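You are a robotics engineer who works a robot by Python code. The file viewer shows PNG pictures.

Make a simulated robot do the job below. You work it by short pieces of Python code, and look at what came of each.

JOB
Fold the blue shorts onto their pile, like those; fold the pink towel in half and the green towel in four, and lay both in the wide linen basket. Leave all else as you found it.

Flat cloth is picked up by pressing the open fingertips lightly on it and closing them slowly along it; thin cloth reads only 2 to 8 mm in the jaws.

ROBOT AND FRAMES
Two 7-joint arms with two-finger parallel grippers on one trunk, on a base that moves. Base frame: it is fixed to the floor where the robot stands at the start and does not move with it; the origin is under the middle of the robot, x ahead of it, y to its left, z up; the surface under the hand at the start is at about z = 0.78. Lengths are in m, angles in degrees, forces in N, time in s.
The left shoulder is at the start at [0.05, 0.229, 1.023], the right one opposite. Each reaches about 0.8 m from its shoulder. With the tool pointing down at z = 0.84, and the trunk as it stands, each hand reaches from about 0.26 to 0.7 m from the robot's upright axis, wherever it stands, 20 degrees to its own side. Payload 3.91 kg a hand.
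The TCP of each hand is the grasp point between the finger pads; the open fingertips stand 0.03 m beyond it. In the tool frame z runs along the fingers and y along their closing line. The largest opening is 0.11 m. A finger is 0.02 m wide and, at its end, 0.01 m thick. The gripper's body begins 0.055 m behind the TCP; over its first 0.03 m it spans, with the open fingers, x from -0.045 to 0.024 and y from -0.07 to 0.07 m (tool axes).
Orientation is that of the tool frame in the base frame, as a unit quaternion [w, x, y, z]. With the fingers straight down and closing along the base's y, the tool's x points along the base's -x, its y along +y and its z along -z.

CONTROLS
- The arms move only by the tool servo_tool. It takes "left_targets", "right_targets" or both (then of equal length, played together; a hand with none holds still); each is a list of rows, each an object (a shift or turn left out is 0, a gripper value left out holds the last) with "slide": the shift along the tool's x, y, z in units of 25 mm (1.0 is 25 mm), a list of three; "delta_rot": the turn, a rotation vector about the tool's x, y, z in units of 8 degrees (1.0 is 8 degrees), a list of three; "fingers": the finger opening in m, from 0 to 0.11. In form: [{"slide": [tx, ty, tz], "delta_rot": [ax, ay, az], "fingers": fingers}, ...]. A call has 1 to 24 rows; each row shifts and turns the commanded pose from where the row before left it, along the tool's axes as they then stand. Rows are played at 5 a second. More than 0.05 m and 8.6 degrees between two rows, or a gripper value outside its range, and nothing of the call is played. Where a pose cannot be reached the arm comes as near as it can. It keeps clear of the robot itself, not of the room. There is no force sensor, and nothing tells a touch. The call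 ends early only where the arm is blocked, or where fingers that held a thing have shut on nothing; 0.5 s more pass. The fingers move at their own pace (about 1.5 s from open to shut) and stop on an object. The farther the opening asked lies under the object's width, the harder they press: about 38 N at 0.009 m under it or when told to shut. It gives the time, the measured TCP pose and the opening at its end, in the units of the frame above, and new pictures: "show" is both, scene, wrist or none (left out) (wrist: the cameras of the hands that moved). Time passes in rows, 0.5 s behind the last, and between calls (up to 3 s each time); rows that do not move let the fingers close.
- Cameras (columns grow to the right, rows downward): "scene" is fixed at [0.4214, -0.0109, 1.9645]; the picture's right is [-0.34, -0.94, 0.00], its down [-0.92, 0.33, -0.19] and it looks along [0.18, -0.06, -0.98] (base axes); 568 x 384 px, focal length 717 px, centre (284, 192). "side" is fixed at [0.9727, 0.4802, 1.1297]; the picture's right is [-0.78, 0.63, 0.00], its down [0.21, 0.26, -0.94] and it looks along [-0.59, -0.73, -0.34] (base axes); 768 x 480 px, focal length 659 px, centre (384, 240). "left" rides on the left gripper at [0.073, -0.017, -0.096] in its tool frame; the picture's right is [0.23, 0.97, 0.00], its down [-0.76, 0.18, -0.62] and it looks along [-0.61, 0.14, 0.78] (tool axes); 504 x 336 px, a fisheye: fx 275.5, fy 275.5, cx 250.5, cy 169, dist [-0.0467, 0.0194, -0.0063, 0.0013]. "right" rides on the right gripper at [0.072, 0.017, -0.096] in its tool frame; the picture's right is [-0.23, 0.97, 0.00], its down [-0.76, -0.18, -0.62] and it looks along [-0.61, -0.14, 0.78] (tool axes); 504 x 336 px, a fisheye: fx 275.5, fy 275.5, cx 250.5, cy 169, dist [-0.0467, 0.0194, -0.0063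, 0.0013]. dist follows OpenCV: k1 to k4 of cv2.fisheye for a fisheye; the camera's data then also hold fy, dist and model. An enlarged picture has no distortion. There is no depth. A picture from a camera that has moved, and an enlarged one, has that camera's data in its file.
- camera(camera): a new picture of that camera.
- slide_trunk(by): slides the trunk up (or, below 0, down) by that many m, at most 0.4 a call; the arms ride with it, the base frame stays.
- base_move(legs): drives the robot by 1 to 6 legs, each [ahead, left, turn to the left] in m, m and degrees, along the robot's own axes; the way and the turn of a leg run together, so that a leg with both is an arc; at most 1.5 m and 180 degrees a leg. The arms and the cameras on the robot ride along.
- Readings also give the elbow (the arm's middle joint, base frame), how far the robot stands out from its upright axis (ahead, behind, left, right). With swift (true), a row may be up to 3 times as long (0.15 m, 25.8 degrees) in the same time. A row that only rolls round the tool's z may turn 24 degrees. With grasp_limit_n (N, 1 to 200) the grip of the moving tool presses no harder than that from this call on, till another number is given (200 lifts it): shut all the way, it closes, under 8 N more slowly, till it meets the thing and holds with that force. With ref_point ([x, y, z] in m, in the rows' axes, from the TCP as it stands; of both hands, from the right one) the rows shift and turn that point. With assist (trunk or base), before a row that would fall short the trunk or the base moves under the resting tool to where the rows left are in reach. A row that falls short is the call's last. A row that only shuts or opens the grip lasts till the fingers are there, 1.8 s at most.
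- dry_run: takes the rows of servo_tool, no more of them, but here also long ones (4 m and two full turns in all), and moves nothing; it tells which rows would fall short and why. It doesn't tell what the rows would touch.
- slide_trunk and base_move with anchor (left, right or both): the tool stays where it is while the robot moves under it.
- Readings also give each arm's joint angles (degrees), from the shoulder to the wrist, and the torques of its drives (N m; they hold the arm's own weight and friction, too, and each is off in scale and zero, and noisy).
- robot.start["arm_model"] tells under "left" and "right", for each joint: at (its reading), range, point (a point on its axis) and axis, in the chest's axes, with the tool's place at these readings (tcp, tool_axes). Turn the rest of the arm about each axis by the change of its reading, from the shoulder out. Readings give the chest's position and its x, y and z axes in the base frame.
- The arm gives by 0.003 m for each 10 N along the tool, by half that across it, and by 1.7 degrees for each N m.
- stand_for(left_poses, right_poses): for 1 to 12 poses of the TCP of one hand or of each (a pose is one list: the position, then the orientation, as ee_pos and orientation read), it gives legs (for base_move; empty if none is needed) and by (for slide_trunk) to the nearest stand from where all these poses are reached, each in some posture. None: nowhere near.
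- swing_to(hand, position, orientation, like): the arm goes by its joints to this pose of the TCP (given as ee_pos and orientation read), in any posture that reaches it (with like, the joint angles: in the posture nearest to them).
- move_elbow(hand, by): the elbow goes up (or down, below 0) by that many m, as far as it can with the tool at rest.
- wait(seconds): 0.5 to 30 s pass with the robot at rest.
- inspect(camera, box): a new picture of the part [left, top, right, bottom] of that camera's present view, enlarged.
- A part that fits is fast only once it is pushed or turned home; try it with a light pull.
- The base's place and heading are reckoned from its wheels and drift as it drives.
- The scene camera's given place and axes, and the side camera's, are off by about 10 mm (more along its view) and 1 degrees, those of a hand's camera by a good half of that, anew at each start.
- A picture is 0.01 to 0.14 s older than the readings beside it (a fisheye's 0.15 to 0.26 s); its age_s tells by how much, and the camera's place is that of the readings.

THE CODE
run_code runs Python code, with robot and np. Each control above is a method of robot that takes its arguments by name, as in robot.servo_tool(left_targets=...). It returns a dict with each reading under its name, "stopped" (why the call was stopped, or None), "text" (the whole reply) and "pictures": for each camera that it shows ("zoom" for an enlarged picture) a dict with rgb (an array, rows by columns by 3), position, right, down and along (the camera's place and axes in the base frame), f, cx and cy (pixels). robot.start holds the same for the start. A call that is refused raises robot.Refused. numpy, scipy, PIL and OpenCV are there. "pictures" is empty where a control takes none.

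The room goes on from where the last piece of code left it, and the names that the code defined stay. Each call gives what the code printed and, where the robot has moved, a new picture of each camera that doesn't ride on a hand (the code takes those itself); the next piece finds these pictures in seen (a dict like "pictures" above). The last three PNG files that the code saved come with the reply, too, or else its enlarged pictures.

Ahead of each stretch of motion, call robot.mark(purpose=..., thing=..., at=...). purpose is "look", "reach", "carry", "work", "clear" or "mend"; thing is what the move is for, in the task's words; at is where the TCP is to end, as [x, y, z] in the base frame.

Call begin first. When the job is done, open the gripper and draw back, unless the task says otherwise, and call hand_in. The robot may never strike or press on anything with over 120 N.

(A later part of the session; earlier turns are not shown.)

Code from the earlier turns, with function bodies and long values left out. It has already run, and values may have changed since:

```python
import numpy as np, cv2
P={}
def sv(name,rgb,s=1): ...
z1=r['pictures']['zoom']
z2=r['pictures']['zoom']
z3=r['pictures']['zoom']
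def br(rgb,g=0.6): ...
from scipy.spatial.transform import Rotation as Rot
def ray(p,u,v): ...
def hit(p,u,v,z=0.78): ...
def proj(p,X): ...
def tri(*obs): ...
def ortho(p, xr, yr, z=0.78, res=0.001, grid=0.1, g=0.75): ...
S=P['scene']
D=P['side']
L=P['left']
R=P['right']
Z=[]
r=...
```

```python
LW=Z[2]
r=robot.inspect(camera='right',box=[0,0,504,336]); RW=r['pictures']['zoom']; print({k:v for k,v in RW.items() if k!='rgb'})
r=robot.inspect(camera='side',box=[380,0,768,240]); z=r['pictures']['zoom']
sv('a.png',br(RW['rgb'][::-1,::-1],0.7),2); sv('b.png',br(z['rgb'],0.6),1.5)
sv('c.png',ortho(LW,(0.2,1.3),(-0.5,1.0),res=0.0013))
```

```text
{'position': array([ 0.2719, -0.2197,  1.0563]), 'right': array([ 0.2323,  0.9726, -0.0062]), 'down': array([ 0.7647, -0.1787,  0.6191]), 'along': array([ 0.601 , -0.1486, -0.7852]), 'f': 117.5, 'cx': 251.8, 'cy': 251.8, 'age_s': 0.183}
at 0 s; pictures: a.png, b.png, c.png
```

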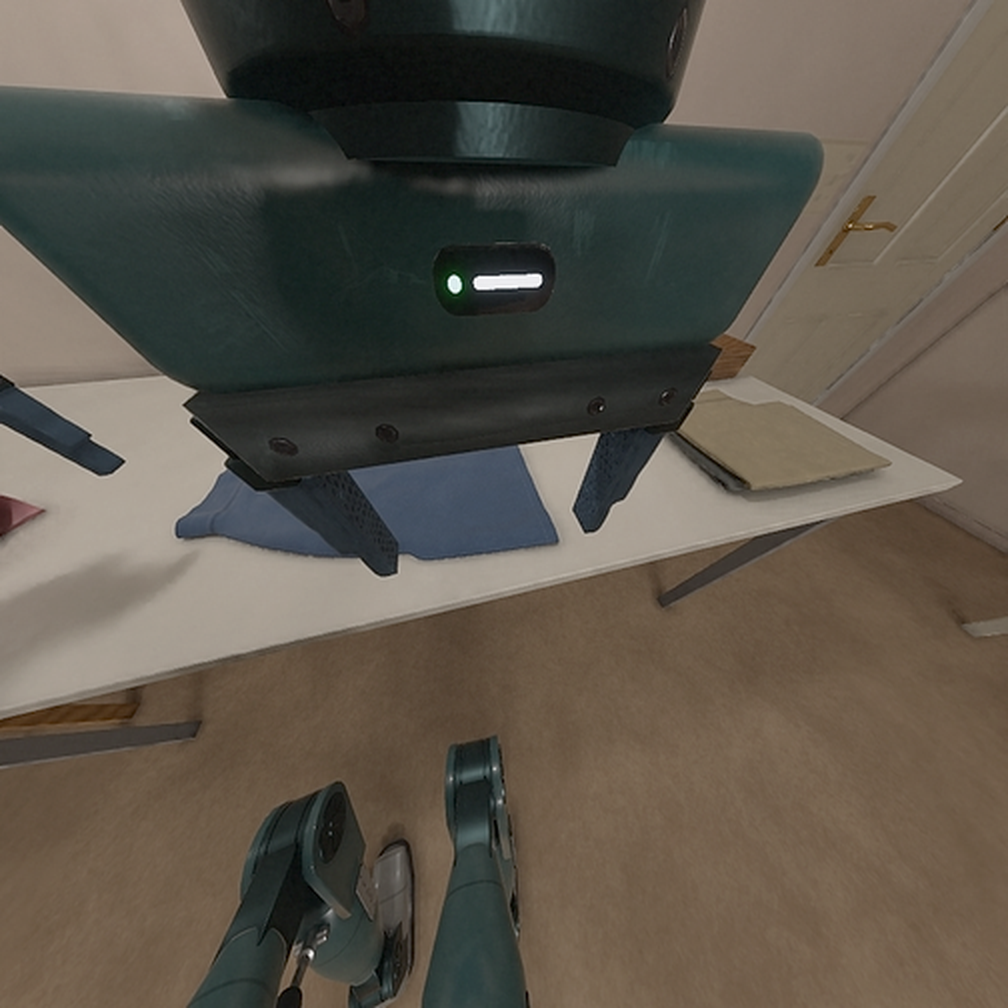

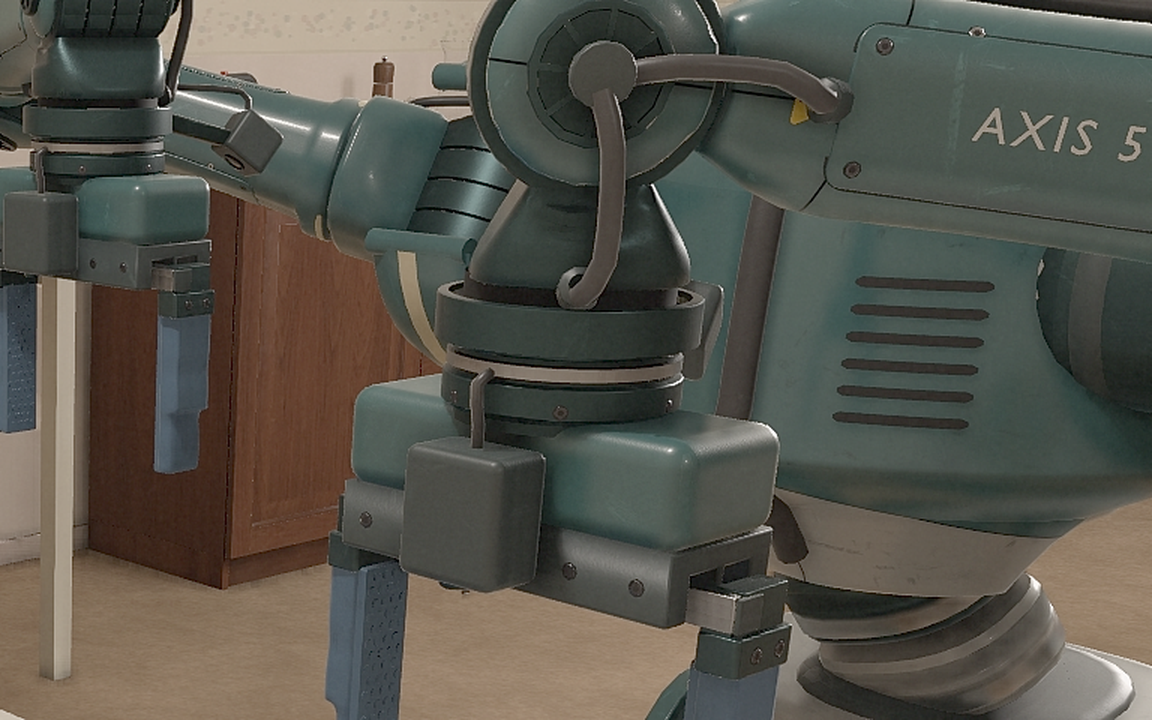

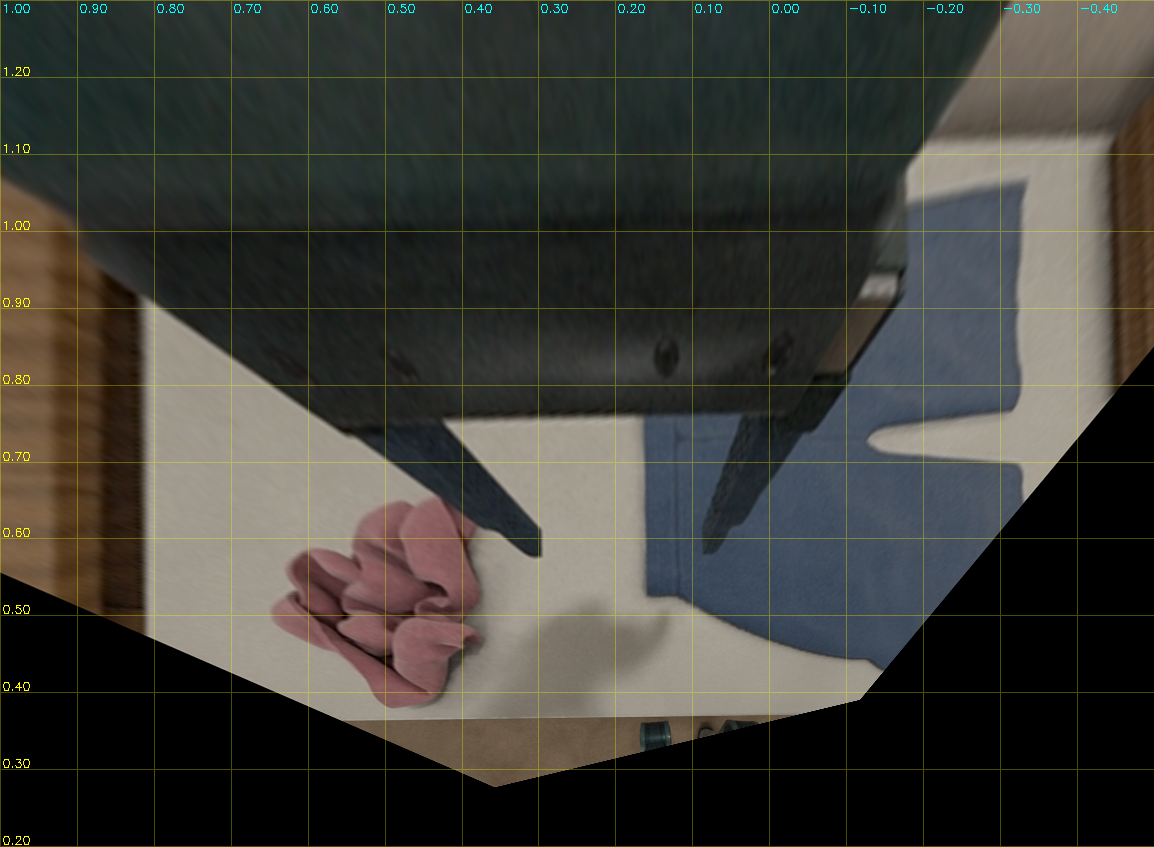

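```python
r=robot.inspect(camera='side',box=[520,120,768,440]); z=r['pictures']['zoom']; ZB=z
im=np.ascontiguousarray(br(z['rgb'],0.6))
for zz in np.arange(0.4,1.0,0.05):
    for x,col in [(0,(255,0,0)),(0.1,(0,255,0)),(0.15,(255,255,0))]:
        u,v=proj(z,[x,0,zz]); cv2.circle(im,(int(u),int(v)),2,col,-1)
        if x==0: cv2.putText(im,'%.2f'%zz,(int(u)+3,int(v)),0,0.35,col,1)
sv('a.png',im,1.6)
r=robot.inspect(camera='side',box=[60,140,270,250]); z1=r['pictures']['zoom']
sv('b.png',ortho(z1,(0.3,0.85),(-1.1,-0.45),z=0.822,res=0.0008,grid=0.05))
r=robot.inspect(camera='right',box=[0,150,120,290]); z3=r['pictures']['zoom']
sv('c.png',ortho(z3,(0.3,0.85),(-1.1,-0.45),z=0.815,res=0.0008,grid=0.05))
```

```text
at 0 s; pictures: a.png, b.png, c.png
```

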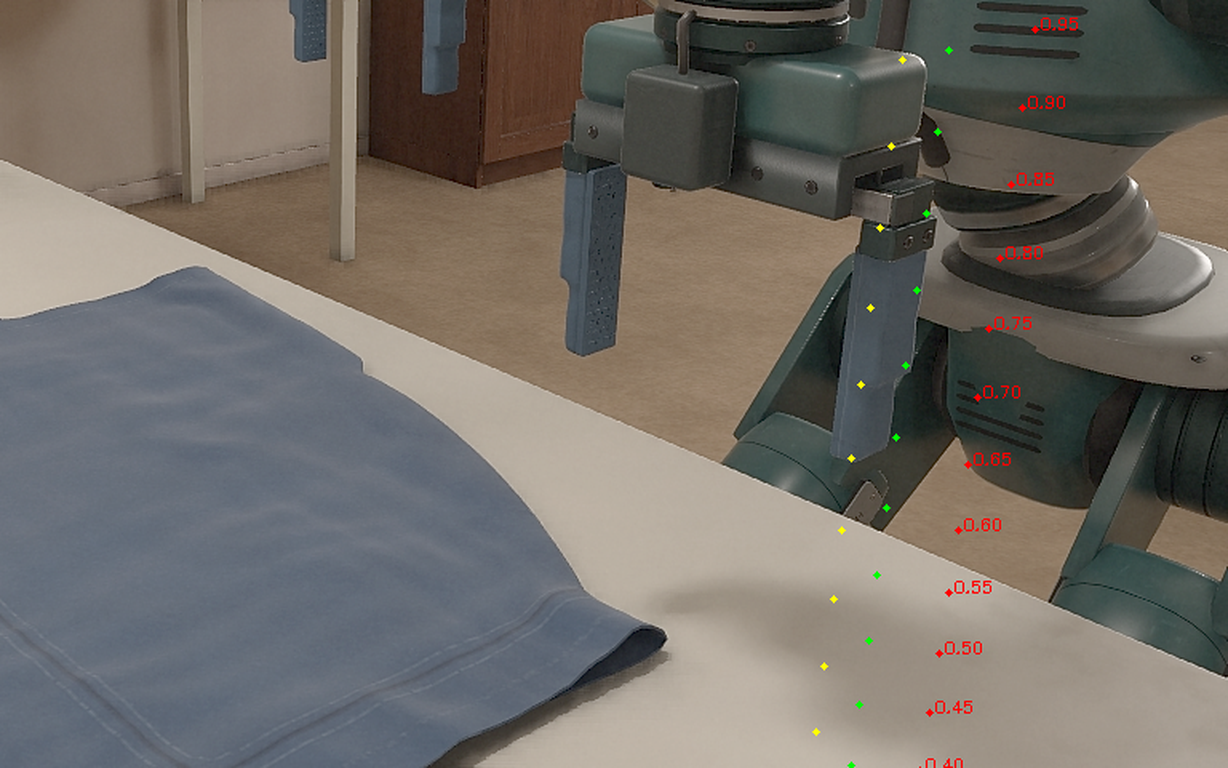

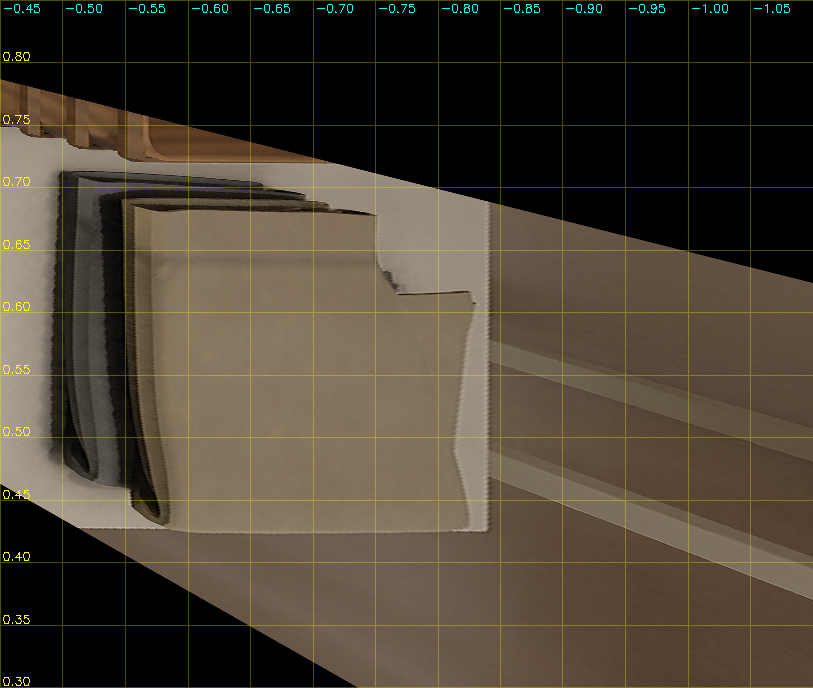

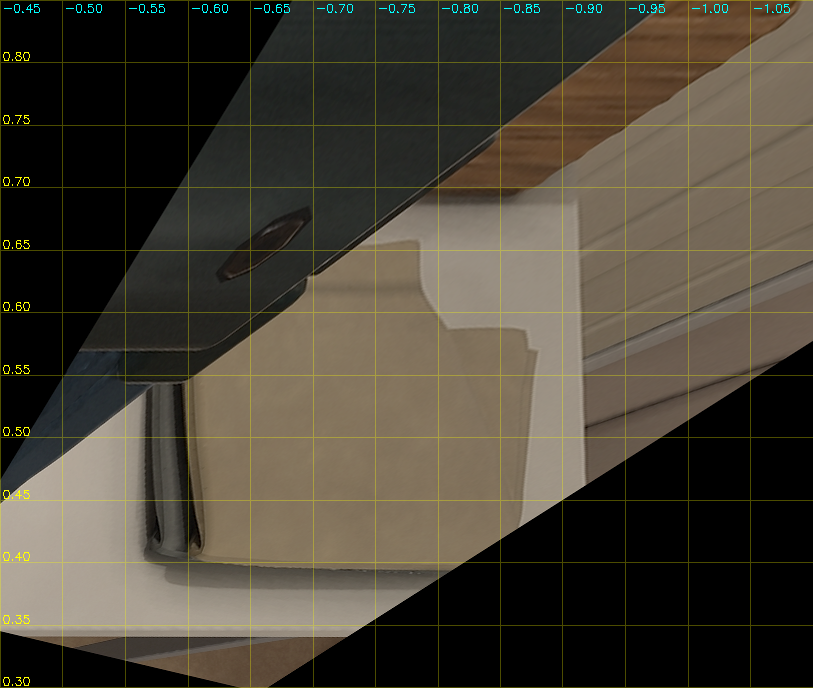

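```python
for uv in [(930,318),(1000,338),(1120,372),(1228,388)]:
    print(hit(ZB,uv[0]/1.6,uv[1]/1.6,0.75).round(3),hit(ZB,uv[0]/1.6,uv[1]/1.6,0.73).round(3))
AM=robot.start['arm_model']
def fk(h,q,full=False):
    m=AM[h]; Rm=np.eye(3); t=np.zeros(3); pts=[];axs=[]
    for i in range(7):
        a=np.array(m['axis'][i]);a/=np.linalg.norm(a);p=np.array(m['point'][i])
        pts.append(Rm@p+t);axs.append(Rm@a)
        Ri=Rot.from_rotvec(a*np.radians(q[i]-m['at'][i])).as_matrix()
        t=t+Rm@(p-Ri@p); Rm=Rm@Ri
    pos=Rm@np.array(m['tcp'])+t; Rt=Rm@Rot.from_matrix(np.array(m['tool_axes']).T).as_matrix()
    return (pos,Rt,np.array(pts),np.array(axs)) if full else (pos,Rt)
def ik(h,pos,Rt,q0,it=60):
    q=np.array(q0,float); rg=np.array(AM[h]['range'])
    for k in range(it):
        p,Rc,pts,axs=fk(h,q,True)
        e=np.r_[pos-p,0.25*Rot.from_matrix(Rt@Rc.T).as_rotvec()]
        J=np.r_[np.cross(axs,p-pts).T,0.25*axs.T]
        mid=rg.mean(1);half=(rg[:,1]-rg[:,0])/2
        g=-0.1*((q-mid)/half)**5
        Jp=J.T@np.linalg.inv(J@J.T+1e-4*np.eye(6))
        dq=Jp@e+(np.eye(7)-Jp@J)@g*(k<it-10)
        dq*=min(1,0.2/max(1e-9,np.abs(dq).max()))
        q=np.clip(q+np.degrees(dq),rg[:,0]+2,rg[:,1]-2)
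    p,Rc=fk(h,q)
    return q,np.linalg.norm(pos-p),np.degrees(Rot.from_matrix(Rt@Rc.T).magnitude())
def Rz(a): return Rot.from_euler('z',a,degrees=True).as_matrix()
def Ry(a): return Rot.from_euler('y',a,degrees=True).as_matrix()
def Rx(a): return Rot.from_euler('x',a,degrees=True).as_matrix()
R0=np.diag([-1.,1,-1])
def ori(yaw=0,fwd=0,left=0):
    # tool down, turned by yaw about the vertical, then tipped to point forward (+x) and left (+y)
    v=np.radians([left,-fwd,0]); return Rot.from_rotvec(v).as_matrix()@Rz(yaw)@R0
def q2R(q): return Rot.from_quat([q[1],q[2],q[3],q[0]]).as_matrix()
def R2q(Rm):
    x,y,z,w=Rot.from_matrix(Rm).as_quat(); return [float(w),float(x),float(y),float(z)]
ST=dict(robot.start)
def upd(r):
    global ST
    for k,v in r.items():
        if k not in('pictures',): ST[k]=v
    return r
def cur(h): return np.array(ST[h+'_ee_pos'],float),q2R(ST[h+'_orientation'])
def show():
    for h in('left','right'): print(h,np.round(ST[h+'_ee_pos'],4),'z',cur(h)[1][:,2].round(2),'x',cur(h)[1][:,0].round(2),'w',ST[h+'_width'],'q',ST[h+'_joint angles'],'tq',ST[h+'_joint torques'])
    print('base',ST['robot x, y, heading'],'chest',ST['chest position'],'out',ST['stands out'],'t',ST['clock'],'stopped',ST.get('stopped'))
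def sim(h,poses,base,q0=None,cz=1.023,verbose=True):
    q=np.array(ST[h+'_joint angles'] if q0 is None else q0,float); out=[]
    for i,(p,Rm) in enumerate(poses):
        b=base[i] if isinstance(base[0],(list,tuple,np.ndarray)) else base
        B=Rz(b[2]); pl=B.T@(np.array(p)-[b[0],b[1],cz]); q,e,ea=ik(h,pl,B.T@Rm,q,it=40)
        pts=fk(h,q,True)[2]
        if verbose: print(h,i,np.round(p,3),q.round(0),'err %.3f %.1f'%(e,ea),'elb',(B@pts[3]+[b[0],b[1],cz]).round(2))
        out.append(q)
    return out
def tipd(tip,Rm):
    # TCP such that the lowest fingertip corner has the height tip[2] and the tip centre lies over tip[:2]
    p=np.array(tip,float)-0.03*Rm[:,2]; p[2]+=0.01*abs(Rm[2,0]); return p
base=(0.18,-0.06,15)
for h,tip0,tip1,sg in [('right',(1.02,-0.305,0.78),(0.45,-0.305,0.80),1),('left',(0.905,0.14,0.78),(0.565,0.14,0.80),-1)]:
    poses=[]
    for s in np.linspace(0,1,9):
        a=np.pi*s; r_=(tip0[0]-tip1[0])/2
        Rm=ori(sg*180*s,45*np.cos(a),sg*25*np.sin(a))
        tip=(0.735+r_*np.cos(a),tip0[1],0.78+0.8*r_*np.sin(a)+0.02*s)
        poses.append((tipd(tip,Rm),Rm))
    sim(h,poses,base)
```

```text
[ 0.012 -0.036  0.75 ] [-0.039 -0.064  0.73 ]
[0.01  0.013 0.75 ] [-0.041 -0.012  0.73 ]
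[0.007 0.09  0.75 ] [-0.044  0.069  0.73 ]
[-0.019  0.143  0.75 ] [-0.071  0.125  0.73 ]
right 0 [ 0.999 -0.305  0.808] [  85.   39.  -99.   42. -104.   37. -150.] err 0.000 0.0 elb [ 0.58 -0.38  1.  ]
right 1 [ 0.978 -0.31   0.898] [  94.   47.  -94.   50.  -92.   48. -170.] err 0.000 12.3 elb [ 0.56 -0.41  1.04]
right 2 [ 0.921 -0.314  0.976] [  98.   53.  -82.   58.  -88.   69. -170.] err 0.000 36.1 elb [ 0.54 -0.44  1.05]
right 3 [ 0.835 -0.317  1.029] [  98.   58.  -67.   65.  -84.   93. -170.] err 0.000 52.4 elb [ 0.53 -0.47  1.06]
right 4 [ 0.735 -0.318  1.049] [  87.   59.  -44.   74.  -78.  113. -170.] err 0.017 61.3 elb [ 0.52 -0.47  1.03]
right 5 [ 0.635 -0.317  1.034] [  73.   51.  -19.   73.  -58.  113. -170.] err 0.117 67.2 elb [ 0.54 -0.44  0.98]
right 6 [ 0.549 -0.314  0.986] [  60.   36.    3.   82.  -30.  113. -170.] err 0.183 62.4 elb [ 0.55 -0.39  0.91]
right 7 [ 0.492 -0.31   0.913] [  46.   19.   19.   96.   -1.  113. -170.] err 0.198 59.9 elb [ 0.53 -0.32  0.83]
right 8 [ 0.471 -0.305  0.828] [ 56. -21.  65. 125.  62. 113. -86.] err 0.090 15.3 elb [ 0.5  -0.11  0.86]
left 0 [0.884 0.14  0.808] [ 81.   1. -88.  40.  59. -44.  35.] err 0.000 0.0 elb [0.47 0.24 0.97]
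left 1 [0.872 0.145 0.863] [ 84.   7. -79.  45.  70. -51.   3.] err 0.000 0.0 elb [0.46 0.27 0.99]
left 2 [0.84  0.149 0.911] [ 87.  10. -72.  48.  82. -65. -25.] err 0.000 0.0 elb [0.46 0.29 1.01]
left 3 [0.791 0.152 0.944] [ 91.  12. -70.  46.  92. -82. -48.] err 0.000 0.0 elb [0.45 0.3  1.04]
left 4 [0.735 0.153 0.957] [ 94.  12. -73.  45. 104. -97. -68.] err 0.000 0.0 elb [0.45 0.3  1.05]
left 5 [0.679 0.152 0.949] [  96.   13.  -82.   48.  117. -108.  -86.] err 0.000 0.0 elb [0.45 0.3  1.06]
left 6 [0.63  0.149 0.921] [  97.   14.  -93.   53.  127. -113. -104.] err 0.001 0.2 elb [0.45 0.31 1.06]
left 7 [0.598 0.145 0.878] [  97.   12. -105.   57.  132. -113. -125.] err 0.003 1.0 elb [0.45 0.3  1.05]
left 8 [0.586 0.14  0.828] [  93.    8. -110.   57.  127. -113. -146.] err 0.003 1.1 elb [0.46 0.28 1.03]
at 0 s; pictures: none, as the robot has not moved
```

```python
from scipy.spatial.transform import Slerp
def foldposes(h,n=8,xc=0.735):
    if h=='right': t0=(1.02,-0.305);y1=-0.285;sg=1;y0=-180
    else: t0=(0.905,0.14);y1=0.12;sg=-1;y0=0
    poses=[]
    for s in np.linspace(0,1,n+1):
        a=np.pi*s; r_=t0[0]-xc
        Rm=ori(y0+sg*180*s,45-55*s,sg*(20*np.sin(a/2)))
        tip=(xc+r_*np.cos(a),t0[1]+(y1-t0[1])*min(1,2*s),0.78+0.8*r_*np.sin(a)+0.02*s)
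        poses.append((tipd(tip,Rm),Rm))
    return poses
base=(0.18,-0.06,15)
def interp(p0,R0_,p1,R1,n):
    sl=Slerp([0,1],Rot.from_matrix([R0_,R1]))
    return [(p0+(p1-p0)*s,sl(s).as_matrix()) for s in np.linspace(0,1,n+1)[1:]]
q0=list(ST['right_joint angles']); q0=[85,39,-99,42,-104,37,30]
sim('right',foldposes('right'),base,q0=q0)
sim('left',foldposes('left'),base);
```

```text
right 0 [ 0.999 -0.305  0.808] [  83.   39.  -94.   42. -108.   39.   29.] err 0.000 0.0 elb [ 0.58 -0.38  0.99]
right 1 [ 0.98  -0.302  0.899] [  92.   42.  -90.   46. -100.   56.   -1.] err 0.000 0.0 elb [ 0.57 -0.39  1.03]
right 2 [ 0.921 -0.299  0.976] [101.  49. -87.  59. -96.  72. -20.] err 0.000 0.0 elb [ 0.55 -0.43  1.07]
right 3 [ 0.832 -0.296  1.028] [110.  59. -87.  77. -89.  86. -34.] err 0.000 0.0 elb [ 0.51 -0.47  1.08]
right 4 [ 0.726 -0.292  1.048] [116.  69. -85.  96. -79.  95. -45.] err 0.000 0.0 elb [ 0.47 -0.51  1.08]
right 5 [ 0.62  -0.294  1.033] [116.  81. -80. 115. -68. 100. -57.] err 0.000 0.0 elb [ 0.42 -0.55  1.06]
right 6 [ 0.532 -0.295  0.986] [106.  94. -72. 132. -60.  98. -75.] err 0.000 0.0 elb [ 0.36 -0.57  1.03]
right 7 [ 0.473 -0.295  0.915] [  92.  108.  -72.  142.  -60.   88. -104.] err 0.011 1.9 elb [ 0.29 -0.58  1.03]
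right 8 [ 0.455 -0.295  0.829] [  78.  110.  -85.  142.  -72.   74. -133.] err 0.020 3.2 elb [ 0.28 -0.58  1.04]
left 0 [0.884 0.14  0.808] [ 81.   1. -88.  40.  59. -44.  35.] err 0.000 0.0 elb [0.47 0.24 0.97]
left 1 [0.874 0.137 0.864] [ 86.   2. -81.  39.  68. -56.   3.] err 0.000 0.0 elb [0.47 0.24 1.  ]
left 2 [0.84  0.134 0.911] [ 90.   6. -77.  47.  74. -68. -19.] err 0.000 0.0 elb [0.47 0.27 1.03]
left 3 [0.788 0.131 0.943] [ 93.  13. -76.  60.  82. -77. -36.] err 0.000 0.0 elb [0.45 0.3  1.04]
left 4 [0.726 0.127 0.956] [ 95.  21. -78.  74.  91. -82. -51.] err 0.000 0.0 elb [0.43 0.34 1.05]
left 5 [0.664 0.129 0.948] [ 96.  28. -79.  86.  99. -84. -68.] err 0.000 0.0 elb [0.41 0.37 1.05]
left 6 [0.613 0.13  0.921] [ 93.  34. -81.  96. 104. -85. -87.] err 0.000 0.0 elb [0.39 0.39 1.04]
left 7 [0.58 0.13 0.88] [  88.   36.  -82.  100.  105.  -85. -108.] err 0.000 0.0 elb [0.38 0.4  1.02]
left 8 [0.57  0.13  0.829] [  81.   35.  -82.   97.  104.  -86. -134.] err 0.000 0.0 elb [0.38 0.4  0.99]
at 0 s; pictures: none, as the robot has not moved
```

```python
def foldposes(h,n=8,xc=0.735):
    if h=='right': t0=(1.02,-0.305);y1=-0.285;sg=1;y0=-180;te=-35
    else: t0=(0.905,0.14);y1=0.12;sg=-1;y0=0;te=-20
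    poses=[]
    for s in np.linspace(0,1,n+1):
        a=np.pi*s; r_=t0[0]-xc
        Rm=ori(y0+sg*180*s,45+(te-45)*s,sg*(20*np.sin(a/2)))
        tip=(xc+r_*np.cos(a),t0[1]+(y1-t0[1])*min(1,2*s),0.78+0.8*r_*np.sin(a)+0.02*s)
        poses.append((tipd(tip,Rm),Rm))
    return poses
base=(0.17,-0.06,14)
sim('right',foldposes('right'),base,q0=q0)
sim('left',foldposes('left'),base);
def rows_for(poses,p0,Rs,fing=None):
    rows=[];p=np.array(p0,float);Rm=Rs
    for i,(pn,Rn) in enumerate(poses):
        row={'slide':[float(v) for v in Rm.T@(np.array(pn)-p)/0.025],'delta_rot':[float(v) for v in np.degrees(Rot.from_matrix(Rm.T@Rn).as_rotvec())/8]}
        if fing is not None and fing[i] is not None: row['fingers']=float(fing[i])
        rows.append(row);p=np.array(pn,float);Rm=Rn
    return rows
# reach test by emulating the future stand
def tob(p,Rm,b):
    B=Rz(b[2]); return B.T@(np.array(p)-[b[0],b[1],0]),B.T@Rm
p,Rm=tob(*foldposes('left')[0],base)
r=robot.dry_run(left_targets=rows_for([(p,Rm)],*cur('left'))); print(r['text'])
fp=[tob(*x,base) for x in foldposes('right')]
pc,Rc=cur('right')
mid=((pc+fp[0][0])/2+[0,0,0.05],Rz(-14)@ori(-90,20))
r=robot.dry_run(right_targets=rows_for([mid]+fp,pc,Rc)); print(r['text'])
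r=robot.dry_run(left_targets=rows_for([tob(*x,base) for x in foldposes('left')],*cur('left'))); print(r['text'])
```

```text
right 0 [ 0.999 -0.305  0.808] [  83.   33.  -93.   32. -103.   38.   22.] err 0.000 0.0 elb [ 0.57 -0.35  0.99]
right 1 [ 0.981 -0.302  0.9  ] [ 93.  32. -88.  29. -95.  59. -11.] err 0.000 0.0 elb [ 0.57 -0.35  1.04]
right 2 [ 0.924 -0.299  0.977] [102.  39. -87.  41. -91.  78. -29.] err 0.000 0.0 elb [ 0.56 -0.38  1.08]
right 3 [ 0.836 -0.296  1.029] [111.  49. -90.  59. -82.  92. -41.] err 0.000 0.0 elb [ 0.53 -0.43  1.1 ]
right 4 [ 0.732 -0.292  1.049] [119.  60. -93.  80. -70. 102. -51.] err 0.000 0.0 elb [ 0.48 -0.48  1.11]
right 5 [ 0.629 -0.294  1.035] [121.  72. -91.  99. -59. 106. -62.] err 0.000 0.0 elb [ 0.44 -0.52  1.08]
right 6 [ 0.541 -0.294  0.988] [112.  83. -86. 117. -51. 106. -77.] err 0.000 0.0 elb [ 0.4  -0.55  1.05]
right 7 [ 0.484 -0.295  0.915] [  96.   92.  -84.  127.  -51.   99. -102.] err 0.000 0.0 elb [ 0.36 -0.57  1.03]
right 8 [ 0.467 -0.295  0.828] [  77.   91.  -88.  125.  -57.   90. -134.] err 0.000 0.0 elb [ 0.37 -0.57  1.02]
left 0 [0.884 0.14  0.808] [ 81.   0. -87.  36.  60. -44.  32.] err 0.000 0.0 elb [0.46 0.23 0.98]
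left 1 [0.874 0.137 0.864] [ 86.  -1. -79.  32.  70. -56.  -2.] err 0.000 0.0 elb [0.47 0.22 1.01]
left 2 [0.841 0.134 0.912] [ 91.   3. -76.  38.  76. -70. -24.] err 0.000 0.0 elb [0.47 0.24 1.03]
left 3 [0.79  0.131 0.944] [ 94.  10. -75.  51.  84. -81. -41.] err 0.000 0.0 elb [0.45 0.28 1.05]
left 4 [0.729 0.127 0.957] [ 96.  17. -78.  65.  94. -87. -56.] err 0.000 0.0 elb [0.44 0.32 1.06]
left 5 [0.668 0.129 0.949] [ 97.  25. -80.  77. 103. -89. -72.] err 0.000 0.0 elb [0.42 0.35 1.06]
left 6 [0.617 0.13  0.922] [ 94.  30. -82.  86. 109. -90. -91.] err 0.000 0.0 elb [0.4  0.38 1.05]
left 7 [0.584 0.13  0.88 ] [  89.   32.  -83.   90.  112.  -91. -112.] err 0.000 0.0 elb [0.39 0.38 1.02]
left 8 [0.575 0.13  0.83 ] [  82.   30.  -83.   85.  111.  -94. -138.] err 0.000 0.0 elb [0.4  0.37 0.99]
every row is in reach
every row is in reach
every row is in reach
at 0 s; pictures: scene, side
```

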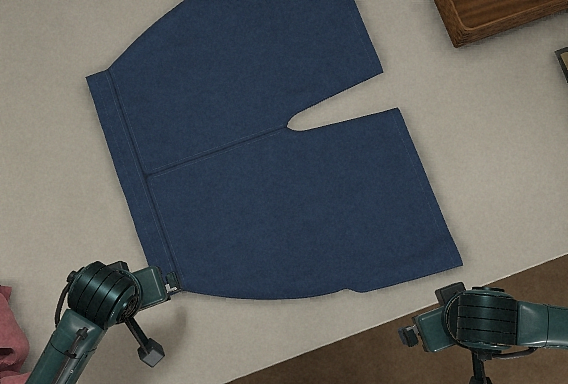

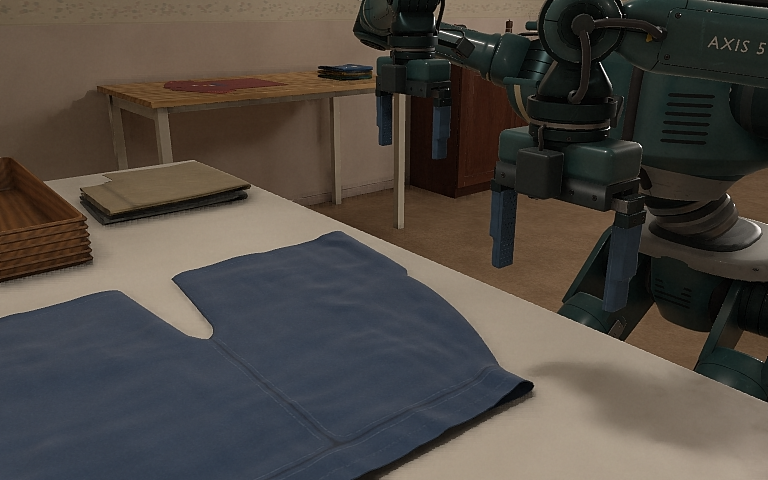

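```python
def leg_to(x,y,hd):
    bx,by,bh=ST['robot x, y, heading']; d=Rz(-bh)[:2,:2]@np.array([x-bx,y-by]); t=(hd-bh+180)%360-180
    if abs(t)>1e-3:
        a=np.radians(t); d=Rz(-t/2)[:2,:2]@d*(a/2)/np.sin(a/2)
    return [float(d[0]),float(d[1]),float(t)]
robot.mark(purpose='reach',thing='blue shorts',at=[0.884,0.14,0.808])
lg=leg_to(0.172,-0.06,14); print(lg)
r=upd(robot.base_move(legs=[lg])); show()
```

```text
[0.16568953264546565, -0.08139953571652866, 13.900000000000006]
left [0.6432 0.2304 0.9252] z [ 0.   -0.01 -1.  ] x [-0.97 -0.25  0.  ] w 0.11 q [101.3, 33.2, -90.5, 82.2, 98.9, -96.7, 50.0] tq [12.93, -0.36, 5.15, -0.62, 0.0, -0.05, 0.04]
right [ 0.565  -0.2053  0.9592] z [-0.01 -0.01 -1.  ] x [-0.97 -0.23  0.01] w 0.11 q [118.7, 61.6, -96.3, 124.4, -67.8, 98.4, -116.2] tq [9.73, -2.96, 6.39, -2.69, 0.01, -0.03, 0.1]
base [0.1779, -0.059, 13.7] chest [0.1753, -0.0578, 1.0234] out [0.57, 0.3, 0.44, 0.55] t 1.8 stopped None
at 2 s; pictures: scene, side
```

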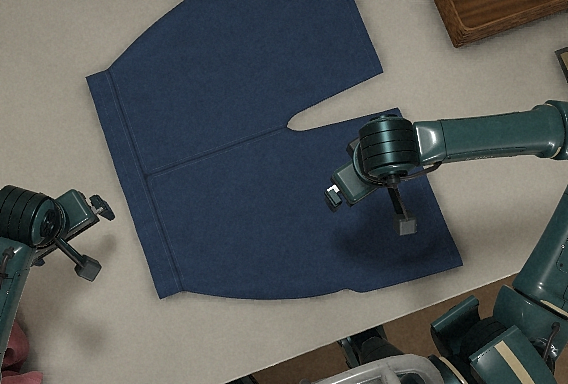

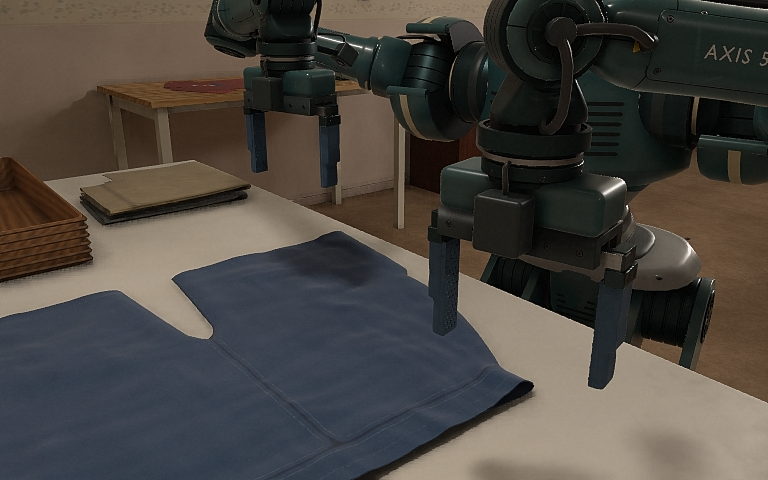

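```python
from scipy.interpolate import CubicSpline, PchipInterpolator
from scipy.spatial.transform import RotationSpline
def dense(start,wps,N=400,mono=False):
    ps=np.array([start[0]]+[w[0] for w in wps],float); Rs=Rot.from_matrix([start[1]]+[w[1] for w in wps])
    t=np.linspace(0,1,len(ps)); s=np.linspace(0,1,N+1)
    if len(ps)==2: return ps[0]+(ps[1]-ps[0])*s[:,None],Slerp(t,Rs)(s)
    P_=PchipInterpolator(t,ps)(s) if mono else CubicSpline(t,ps,bc_type='natural')(s)
    return P_,Slerp(t,Rs)(s)
def plan(paths,step=0.04,ang=8.0,n=None,ease=True,starts=None,mono=True):
    # paths: hand -> list of (p,R); equal numbers of waypoints keep the hands in step
    D_={h:dense(starts[h] if starts else cur(h),w,mono=mono) for h,w in paths.items()}
    c=np.zeros(400)
    for P_,R_ in D_.values():
        c=np.maximum(c,np.maximum(np.linalg.norm(np.diff(P_,axis=0),axis=1)/step,np.degrees((R_[:-1].inv()*R_[1:]).magnitude())/ang))
    C=np.r_[0,np.cumsum(c+1e-9)]; tot=C[-1]
    if n is None: n=int(np.ceil(tot+(1.6 if ease else 0)))
    n=max(n,1)
    w=np.ones(n)
    if ease and n>=4: w[0]=0.55;w[-1]=0.35;w[-2]=0.7
    u=np.cumsum(w)/w.sum()*tot; idx=np.interp(u,C,np.arange(401))
    out={}
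    for h,(P_,R_) in D_.items():
        sl=Slerp(np.arange(401),R_)
        out[h]=[(np.array([np.interp(i,np.arange(401),P_[:,k]) for k in range(3)]),sl(min(i,400)).as_matrix()) for i in idx]
    return out
CMD={}
def go(left=None,right=None,fl=None,fr=None,step=0.04,ang=8.0,n=None,ease=True,dry=False,mono=True,fat=0,**kw):
    paths={h:w for h,w in(('left',left),('right',right)) if w}
    pl=plan(paths,step,ang,n,ease,mono=mono); N=len(next(iter(pl.values())))
    F={'left':fl,'right':fr}; rows={}
    for h in pl:
        f=F[h]
        fing=None if f is None else ([f(i/(N-1+1e-9)) for i in range(N)] if callable(f) else [f if i>=int(fat*(N-1)) else None for i in range(N)])
        rows[h]=rows_for(pl[h],*cur(h),fing)
    if dry:
        k=int(np.ceil(N/24)); a={h+'_targets':rows_for(pl[h][::-1][::k][::-1],*cur(h)) for h in pl}
        t=robot.dry_run(**a)['text']; print(N,'rows:',t); return t
    k=int(np.ceil(N/24)); cuts=np.linspace(0,N,k+1).round().astype(int)
    for a,b in zip(cuts[:-1],cuts[1:]):
        r=upd(robot.servo_tool(**{h+'_targets':rows[h][a:b] for h in rows},**kw))
        if r['stopped']: print('STOPPED',r['text']); break
    for h in pl:
        CMD[h]=pl[h][-1]; print(h,N,'rows; off',((cur(h)[0]-CMD[h][0])*1000).round(1),'mm',np.degrees(Rot.from_matrix(cur(h)[1]@CMD[h][1].T).magnitude()).round(1),'deg')
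    return r
def cam(c): return robot.camera(camera=c)['pictures'][c]
def wide(c): return robot.inspect(camera=c,box=[0,0,504,336])['pictures']['zoom']
def zoom(c,box): return robot.inspect(camera=c,box=[int(v) for v in box])['pictures']['zoom']
RL=ori(0,45);RR=ori(-180,45)
pl0=tipd((0.895,0.14,0.835),RL); pr0=tipd((1.005,-0.305,0.835),RR)
lw=[((cur('left')[0]+pl0)/2+[0,0,0.02],ori(7,22)),(pl0,RL)]
rw=[((cur('right')[0]+pr0)/2+[0,0,0.03],ori(-85,20)),(pr0,RR)]
t=go(lw,rw,dry=True)
if 'every row' in t:
    robot.mark(purpose='reach',thing='blue shorts',at=[float(v) for v in pr0])
    go(lw,rw,fl=0.055,fr=0.055,ang=8.4); show()
    L1=cam('left');R1=cam('right')
    sv('a.png',br(L1['rgb']),2);sv('b.png',br(R1['rgb']),2)
```

```text
27 rows: every row is in reach
left 26 rows; off [-0.1  0.3  0. ] mm 0.3 deg
right 26 rows; off [-0.1 -0.3  1.1] mm 0.2 deg
left [0.8737 0.1403 0.8633] z [ 0.71  0.   -0.71] x [-0.71 -0.   -0.71] w 0.0555 q [88.7, 6.5, -93.4, 49.1, 64.3, -48.6, 40.0] tq [15.65, 0.1, 4.32, -0.17, -0.35, 0.54, 0.1]
right [ 0.9837 -0.3053  0.8644] z [ 0.71  0.   -0.71] x [ 0.71 -0.    0.71] w 0.0555 q [91.8, 41.3, -100.3, 48.8, -104.6, 43.1, 31.4] tq [17.98, -1.28, 6.51, -1.35, -0.18, -0.48, 0.02]
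base [0.1784, -0.0592, 13.8] chest [0.1757, -0.0581, 1.0234] out [0.76, 0.3, 0.31, 0.48] t 8.2 stopped None
at 8 s; pictures: scene, side, a.png, b.png
```

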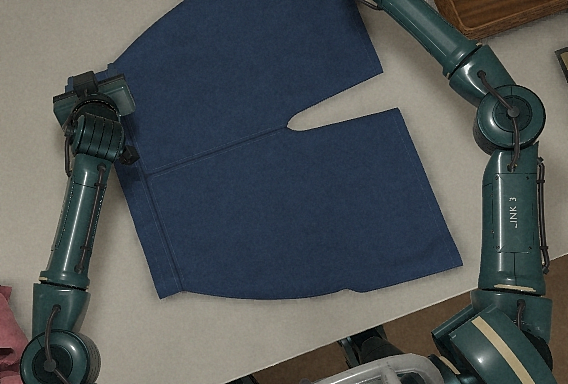

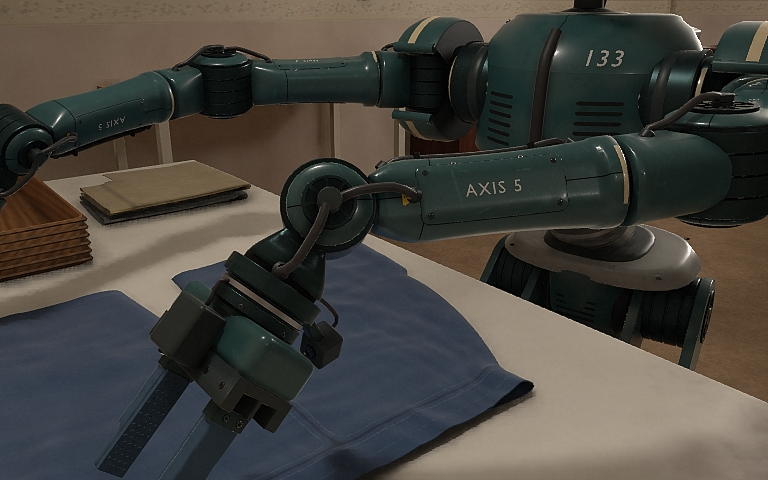

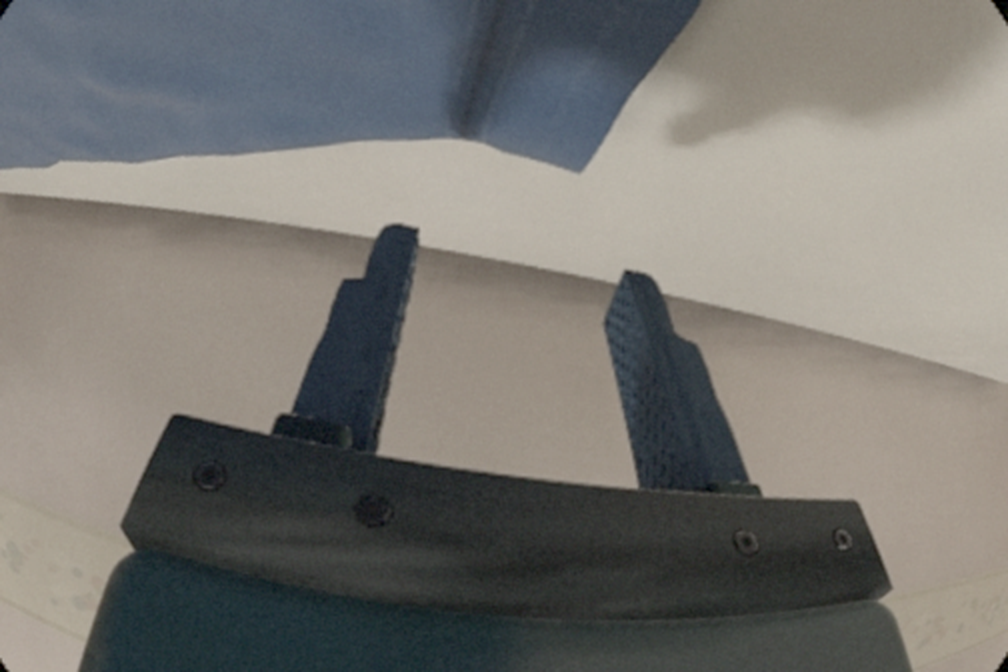

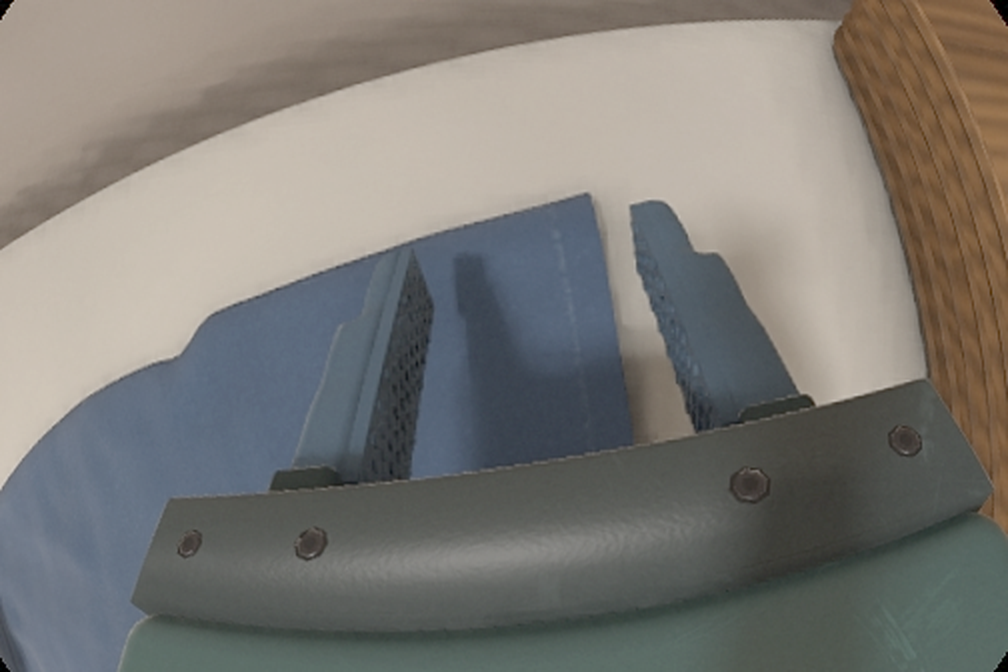

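```python
for z in (0.78,0.785,0.79): print(z,'L corner',hit(L1,290.5,86,z).round(4),'R corner',hit(R1,295,96.5,z).round(4),'R hem',hit(R1,317,221,z).round(4))
print('wf',tri((S,86,77),(L1,290.5,86)))
def marks(h,p,s=2):
    im=np.ascontiguousarray(cv2.resize(br(p['rgb']),None,fx=s,fy=s,interpolation=cv2.INTER_CUBIC))
    pos,Rm=cur(h); w=ST[h+'_width']
    for x in(-0.01,0.01):
        for y in(-w/2,w/2):
            u,v=proj(p,pos+Rm@np.array([x,y,0.03])); cv2.circle(im,(int((u+.5)*s),int((v+.5)*s)),3,(255,0,0),-1)
    return im
sv('a.png',np.vstack([marks('left',L1)[:500],marks('right',R1)[:500]]))
sv('b.png',ortho(R1,(0.85,1.15),(-0.45,-0.05),z=0.785,res=0.0005,grid=0.05))
sv('c.png',ortho(L1,(0.8,1.15),(-0.1,0.3),z=0.785,res=0.0005,grid=0.05))
```

```text
0.78 L corner [0.9564 0.174  0.78  ] R corner [ 1.0438 -0.3376  0.78  ] R hem [ 0.9471 -0.336   0.78  ]
0.785 L corner [0.9462 0.1714 0.785 ] R corner [ 1.0419 -0.3372  0.785 ] R hem [ 0.9476 -0.3357  0.785 ]
0.79 L corner [0.9361 0.1688 0.79  ] R corner [ 1.0401 -0.3369  0.79  ] R hem [ 0.9481 -0.3354  0.79  ]
wf (array([0.9415, 0.168 , 0.7874]), array([0.0021, 0.0021]))
at 8 s; pictures: a.png, b.png, c.png
```

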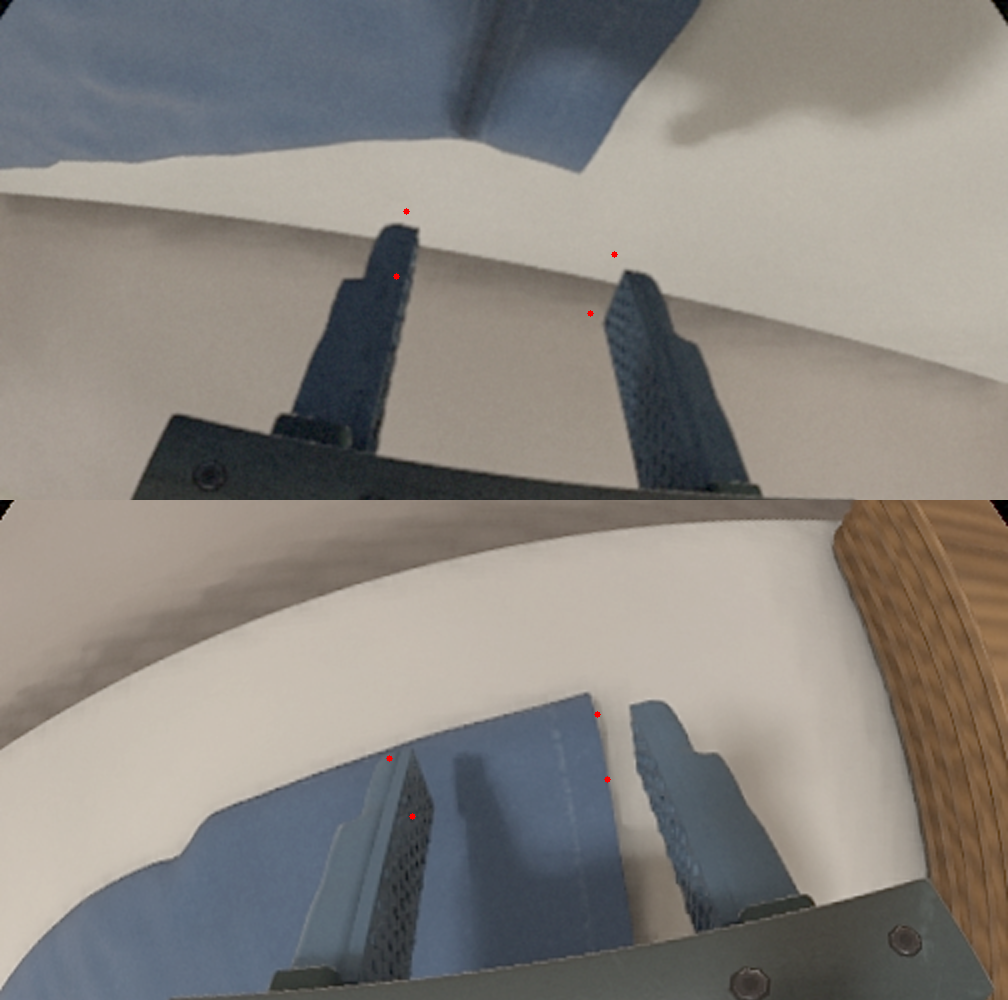

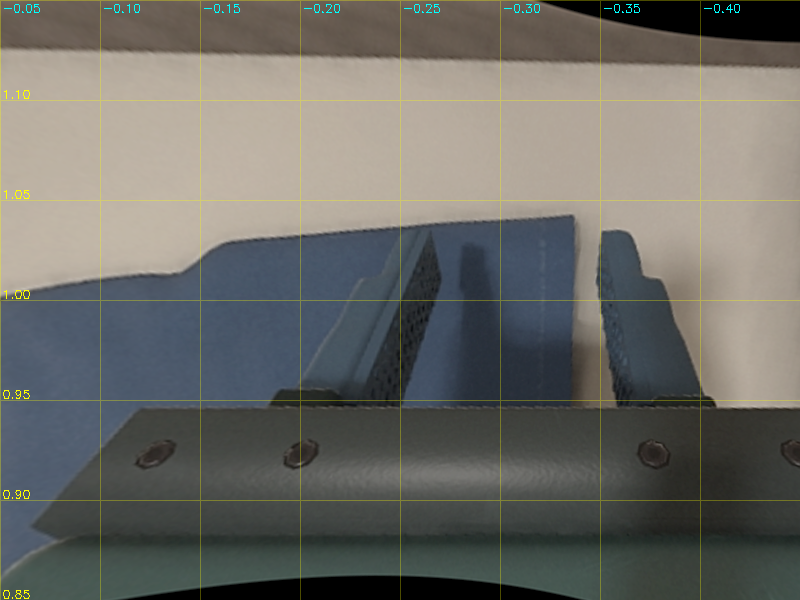

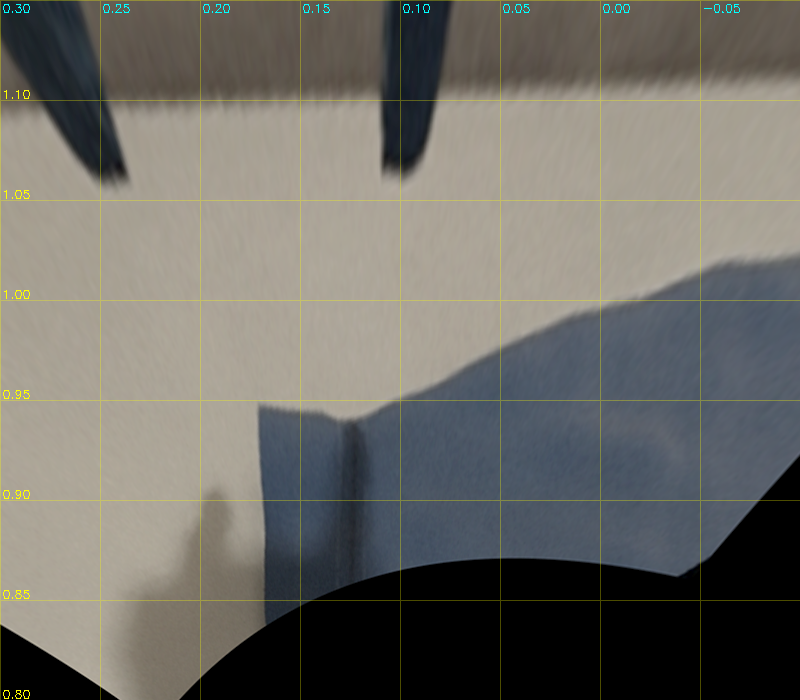

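```python
from scipy.optimize import least_squares
obs={'left':[(L,robot.start,0.11,[(319,212),(317,272),(708,290),(684,338)]),(L1,dict(ST),0.0555,[(418,229),(411,292),(626,270),(604,323)])],
'right':[(R,robot.start,0.11,[(320,273),(345,322),(728,190),(730,252)]),(R1,dict(ST),0.0555,[(413,248),(434,304),(630,205),(636,268)])]}
def adj(p,x):
    q=dict(p); A=np.array([p['right'],p['down'],p['along']]).T
    q['position']=np.array(p['position'])+A@x[:3]; B=A@Rot.from_rotvec(x[3:6]).as_matrix()
    q['right'],q['down'],q['along']=B.T; return q
CAL={}
for h in obs:
    def res(x):
        out=[]
        for p,st,w,uv in obs[h]:
            pos=np.array(st[h+'_ee_pos']);Rm=q2R(st[h+'_orientation'])
            pts=[pos+Rm@np.array([a,b,0.03]) for b in(-w/2,w/2) for a in(0.01,-0.01)]
            out+=list((proj(adj(p,x),np.array(pts))-(np.array(uv)/2-0.25)).ravel()/1.5)
        return np.r_[out,x[:3]/0.005,x[3:]/np.radians(0.6)]
    s=least_squares(res,np.zeros(6)); CAL[h]=s.x; print(h,(s.x[:3]*1000).round(1),np.degrees(s.x[3:]).round(2),(s.fun[:16]*1.5).round(1))
L1c=adj(L1,CAL['left']);R1c=adj(R1,CAL['right']);Lc=adj(L,CAL['left']);Rc0=adj(R,CAL['right'])
for z in (0.78,0.785,0.79): print(z,'L corner',hit(L1c,290.5,86,z).round(4),'R corner',hit(R1c,295,96.5,z).round(4),'start: waist near',hit(Lc,241.5,69,z).round(4),'hem near',hit(Rc0,188,125,z).round(4),'crotch',hit(Lc,33,176,z).round(4))
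print('wf',tri((S,86,77),(L1c,290.5,86)))
print('scene',hit(S,86,77,0.785),hit(S,159.5,299,0.785),hit(S,462.5,265.5,0.785))
```

```text
left [-3.1 -3.7 -3.2] [-0.03 -0.33  0.36] [-0.2 -0.8 -0.7  0.9  0.6 -1.1 -0.7  1.3  1.7 -0.6  0.2 -0.5 -0.4 -0.7
 -0.9  1.4]
right [-7.4  0.5  3.9] [-0.19  0.29 -0.05] [ 1.3 -4.8  2.  -0.7  1.3 -3.4  0.7 -1.5 -1.   1.5 -0.3  3.9 -2.3  1.6
 -1.4  3.1]
0.78 L corner [0.949 0.168 0.78 ] R corner [ 1.0431 -0.3304  0.78  ] start: waist near [0.5232 0.1547 0.78  ] hem near [ 0.4046 -0.3335  0.78  ] crotch [ 0.7241 -0.1332  0.78  ]
0.785 L corner [0.9388 0.1654 0.785 ] R corner [ 1.0413 -0.33    0.785 ] start: waist near [0.5216 0.1545 0.785 ] hem near [ 0.4022 -0.3315  0.785 ] crotch [ 0.7183 -0.1274  0.785 ]
0.79 L corner [0.9286 0.1628 0.79  ] R corner [ 1.0394 -0.3297  0.79  ] start: waist near [0.52   0.1544 0.79  ] hem near [ 0.3998 -0.3296  0.79  ] crotch [ 0.7126 -0.1216  0.79  ]
wf (array([0.9442, 0.1667, 0.7823]), array([0.0001, 0.0001]))
scene [0.94307151 0.16623136 0.785     ] [0.53787969 0.16282877 0.785     ] [ 0.42190357 -0.32282629  0.785     ]
at 8 s; pictures: none, as the robot has not moved
```

```python
def camc(c): return adj(cam(c),CAL[c])
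def widec(c): return adj(wide(c),CAL[c])
def zoomc(c,box): return adj(zoom(c,box),CAL[c])
def force(h,tq0,q0_):
    # rough vertical force from the change of joint torques
    p,Rc,pts,axs=fk(h,ST[h+'_joint angles'],True); J=np.cross(axs,p+0.03*Rc[:,2]-pts)
    return J[:,2].round(2),(np.array(ST[h+'_joint torques'])-tq0).round(2)
T0={h:np.array(ST[h+'_joint torques']) for h in('left','right')}
pl1=tipd((0.911,0.141,0.779),RL); pr1=tipd((1.02,-0.308,0.779),RR)
robot.mark(purpose='reach',thing='blue shorts',at=[float(v) for v in pr1])
go([(pl1,RL)],[(pr1,RR)],step=0.014); show()
for h in T0: print(force(h,T0[h],None))
L2=camc('left');R2=camc('right')
sv('a.png',br(L2['rgb']),2);sv('b.png',br(R2['rgb']),2)
```

```text
left 6 rows; off [-0.3 -0.2  1.7] mm 0.3 deg
right 6 rows; off [-0.7  1.3  6.2] mm 1.0 deg
left [0.8895 0.1408 0.809 ] z [ 0.71 -0.   -0.71] x [-0.71  0.   -0.71] w 0.0555 q [83.2, 0.4, -94.4, 35.6, 66.6, -41.3, 33.2] tq [14.59, -0.74, 3.27, -0.33, -0.18, 0.55, 0.0]
right [ 0.9981 -0.3067  0.8135] z [ 0.72  0.01 -0.7 ] x [ 0.7  -0.01  0.72] w 0.0555 q [84.8, 35.9, -98.3, 37.5, -101.1, 36.3, 25.4] tq [11.37, 0.93, 3.01, -0.88, -0.27, 0.48, -0.07]
base [0.1784, -0.0592, 13.8] chest [0.1746, -0.0577, 1.0226] out [0.78, 0.3, 0.3, 0.48] t 9.8 stopped None
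(array([ 0.71, -0.03,  0.22, -0.01, -0.06,  0.13,  0.  ]), array([-1.06, -0.84, -1.05, -0.16,  0.17,  0.01, -0.1 ]))
(array([ 0.71,  0.02,  0.24, -0.06, -0.04, -0.14, -0.  ]), array([-6.61,  2.21, -3.5 ,  0.47, -0.09,  0.96, -0.09]))
at 10 s; pictures: scene, side, a.png, b.png
```

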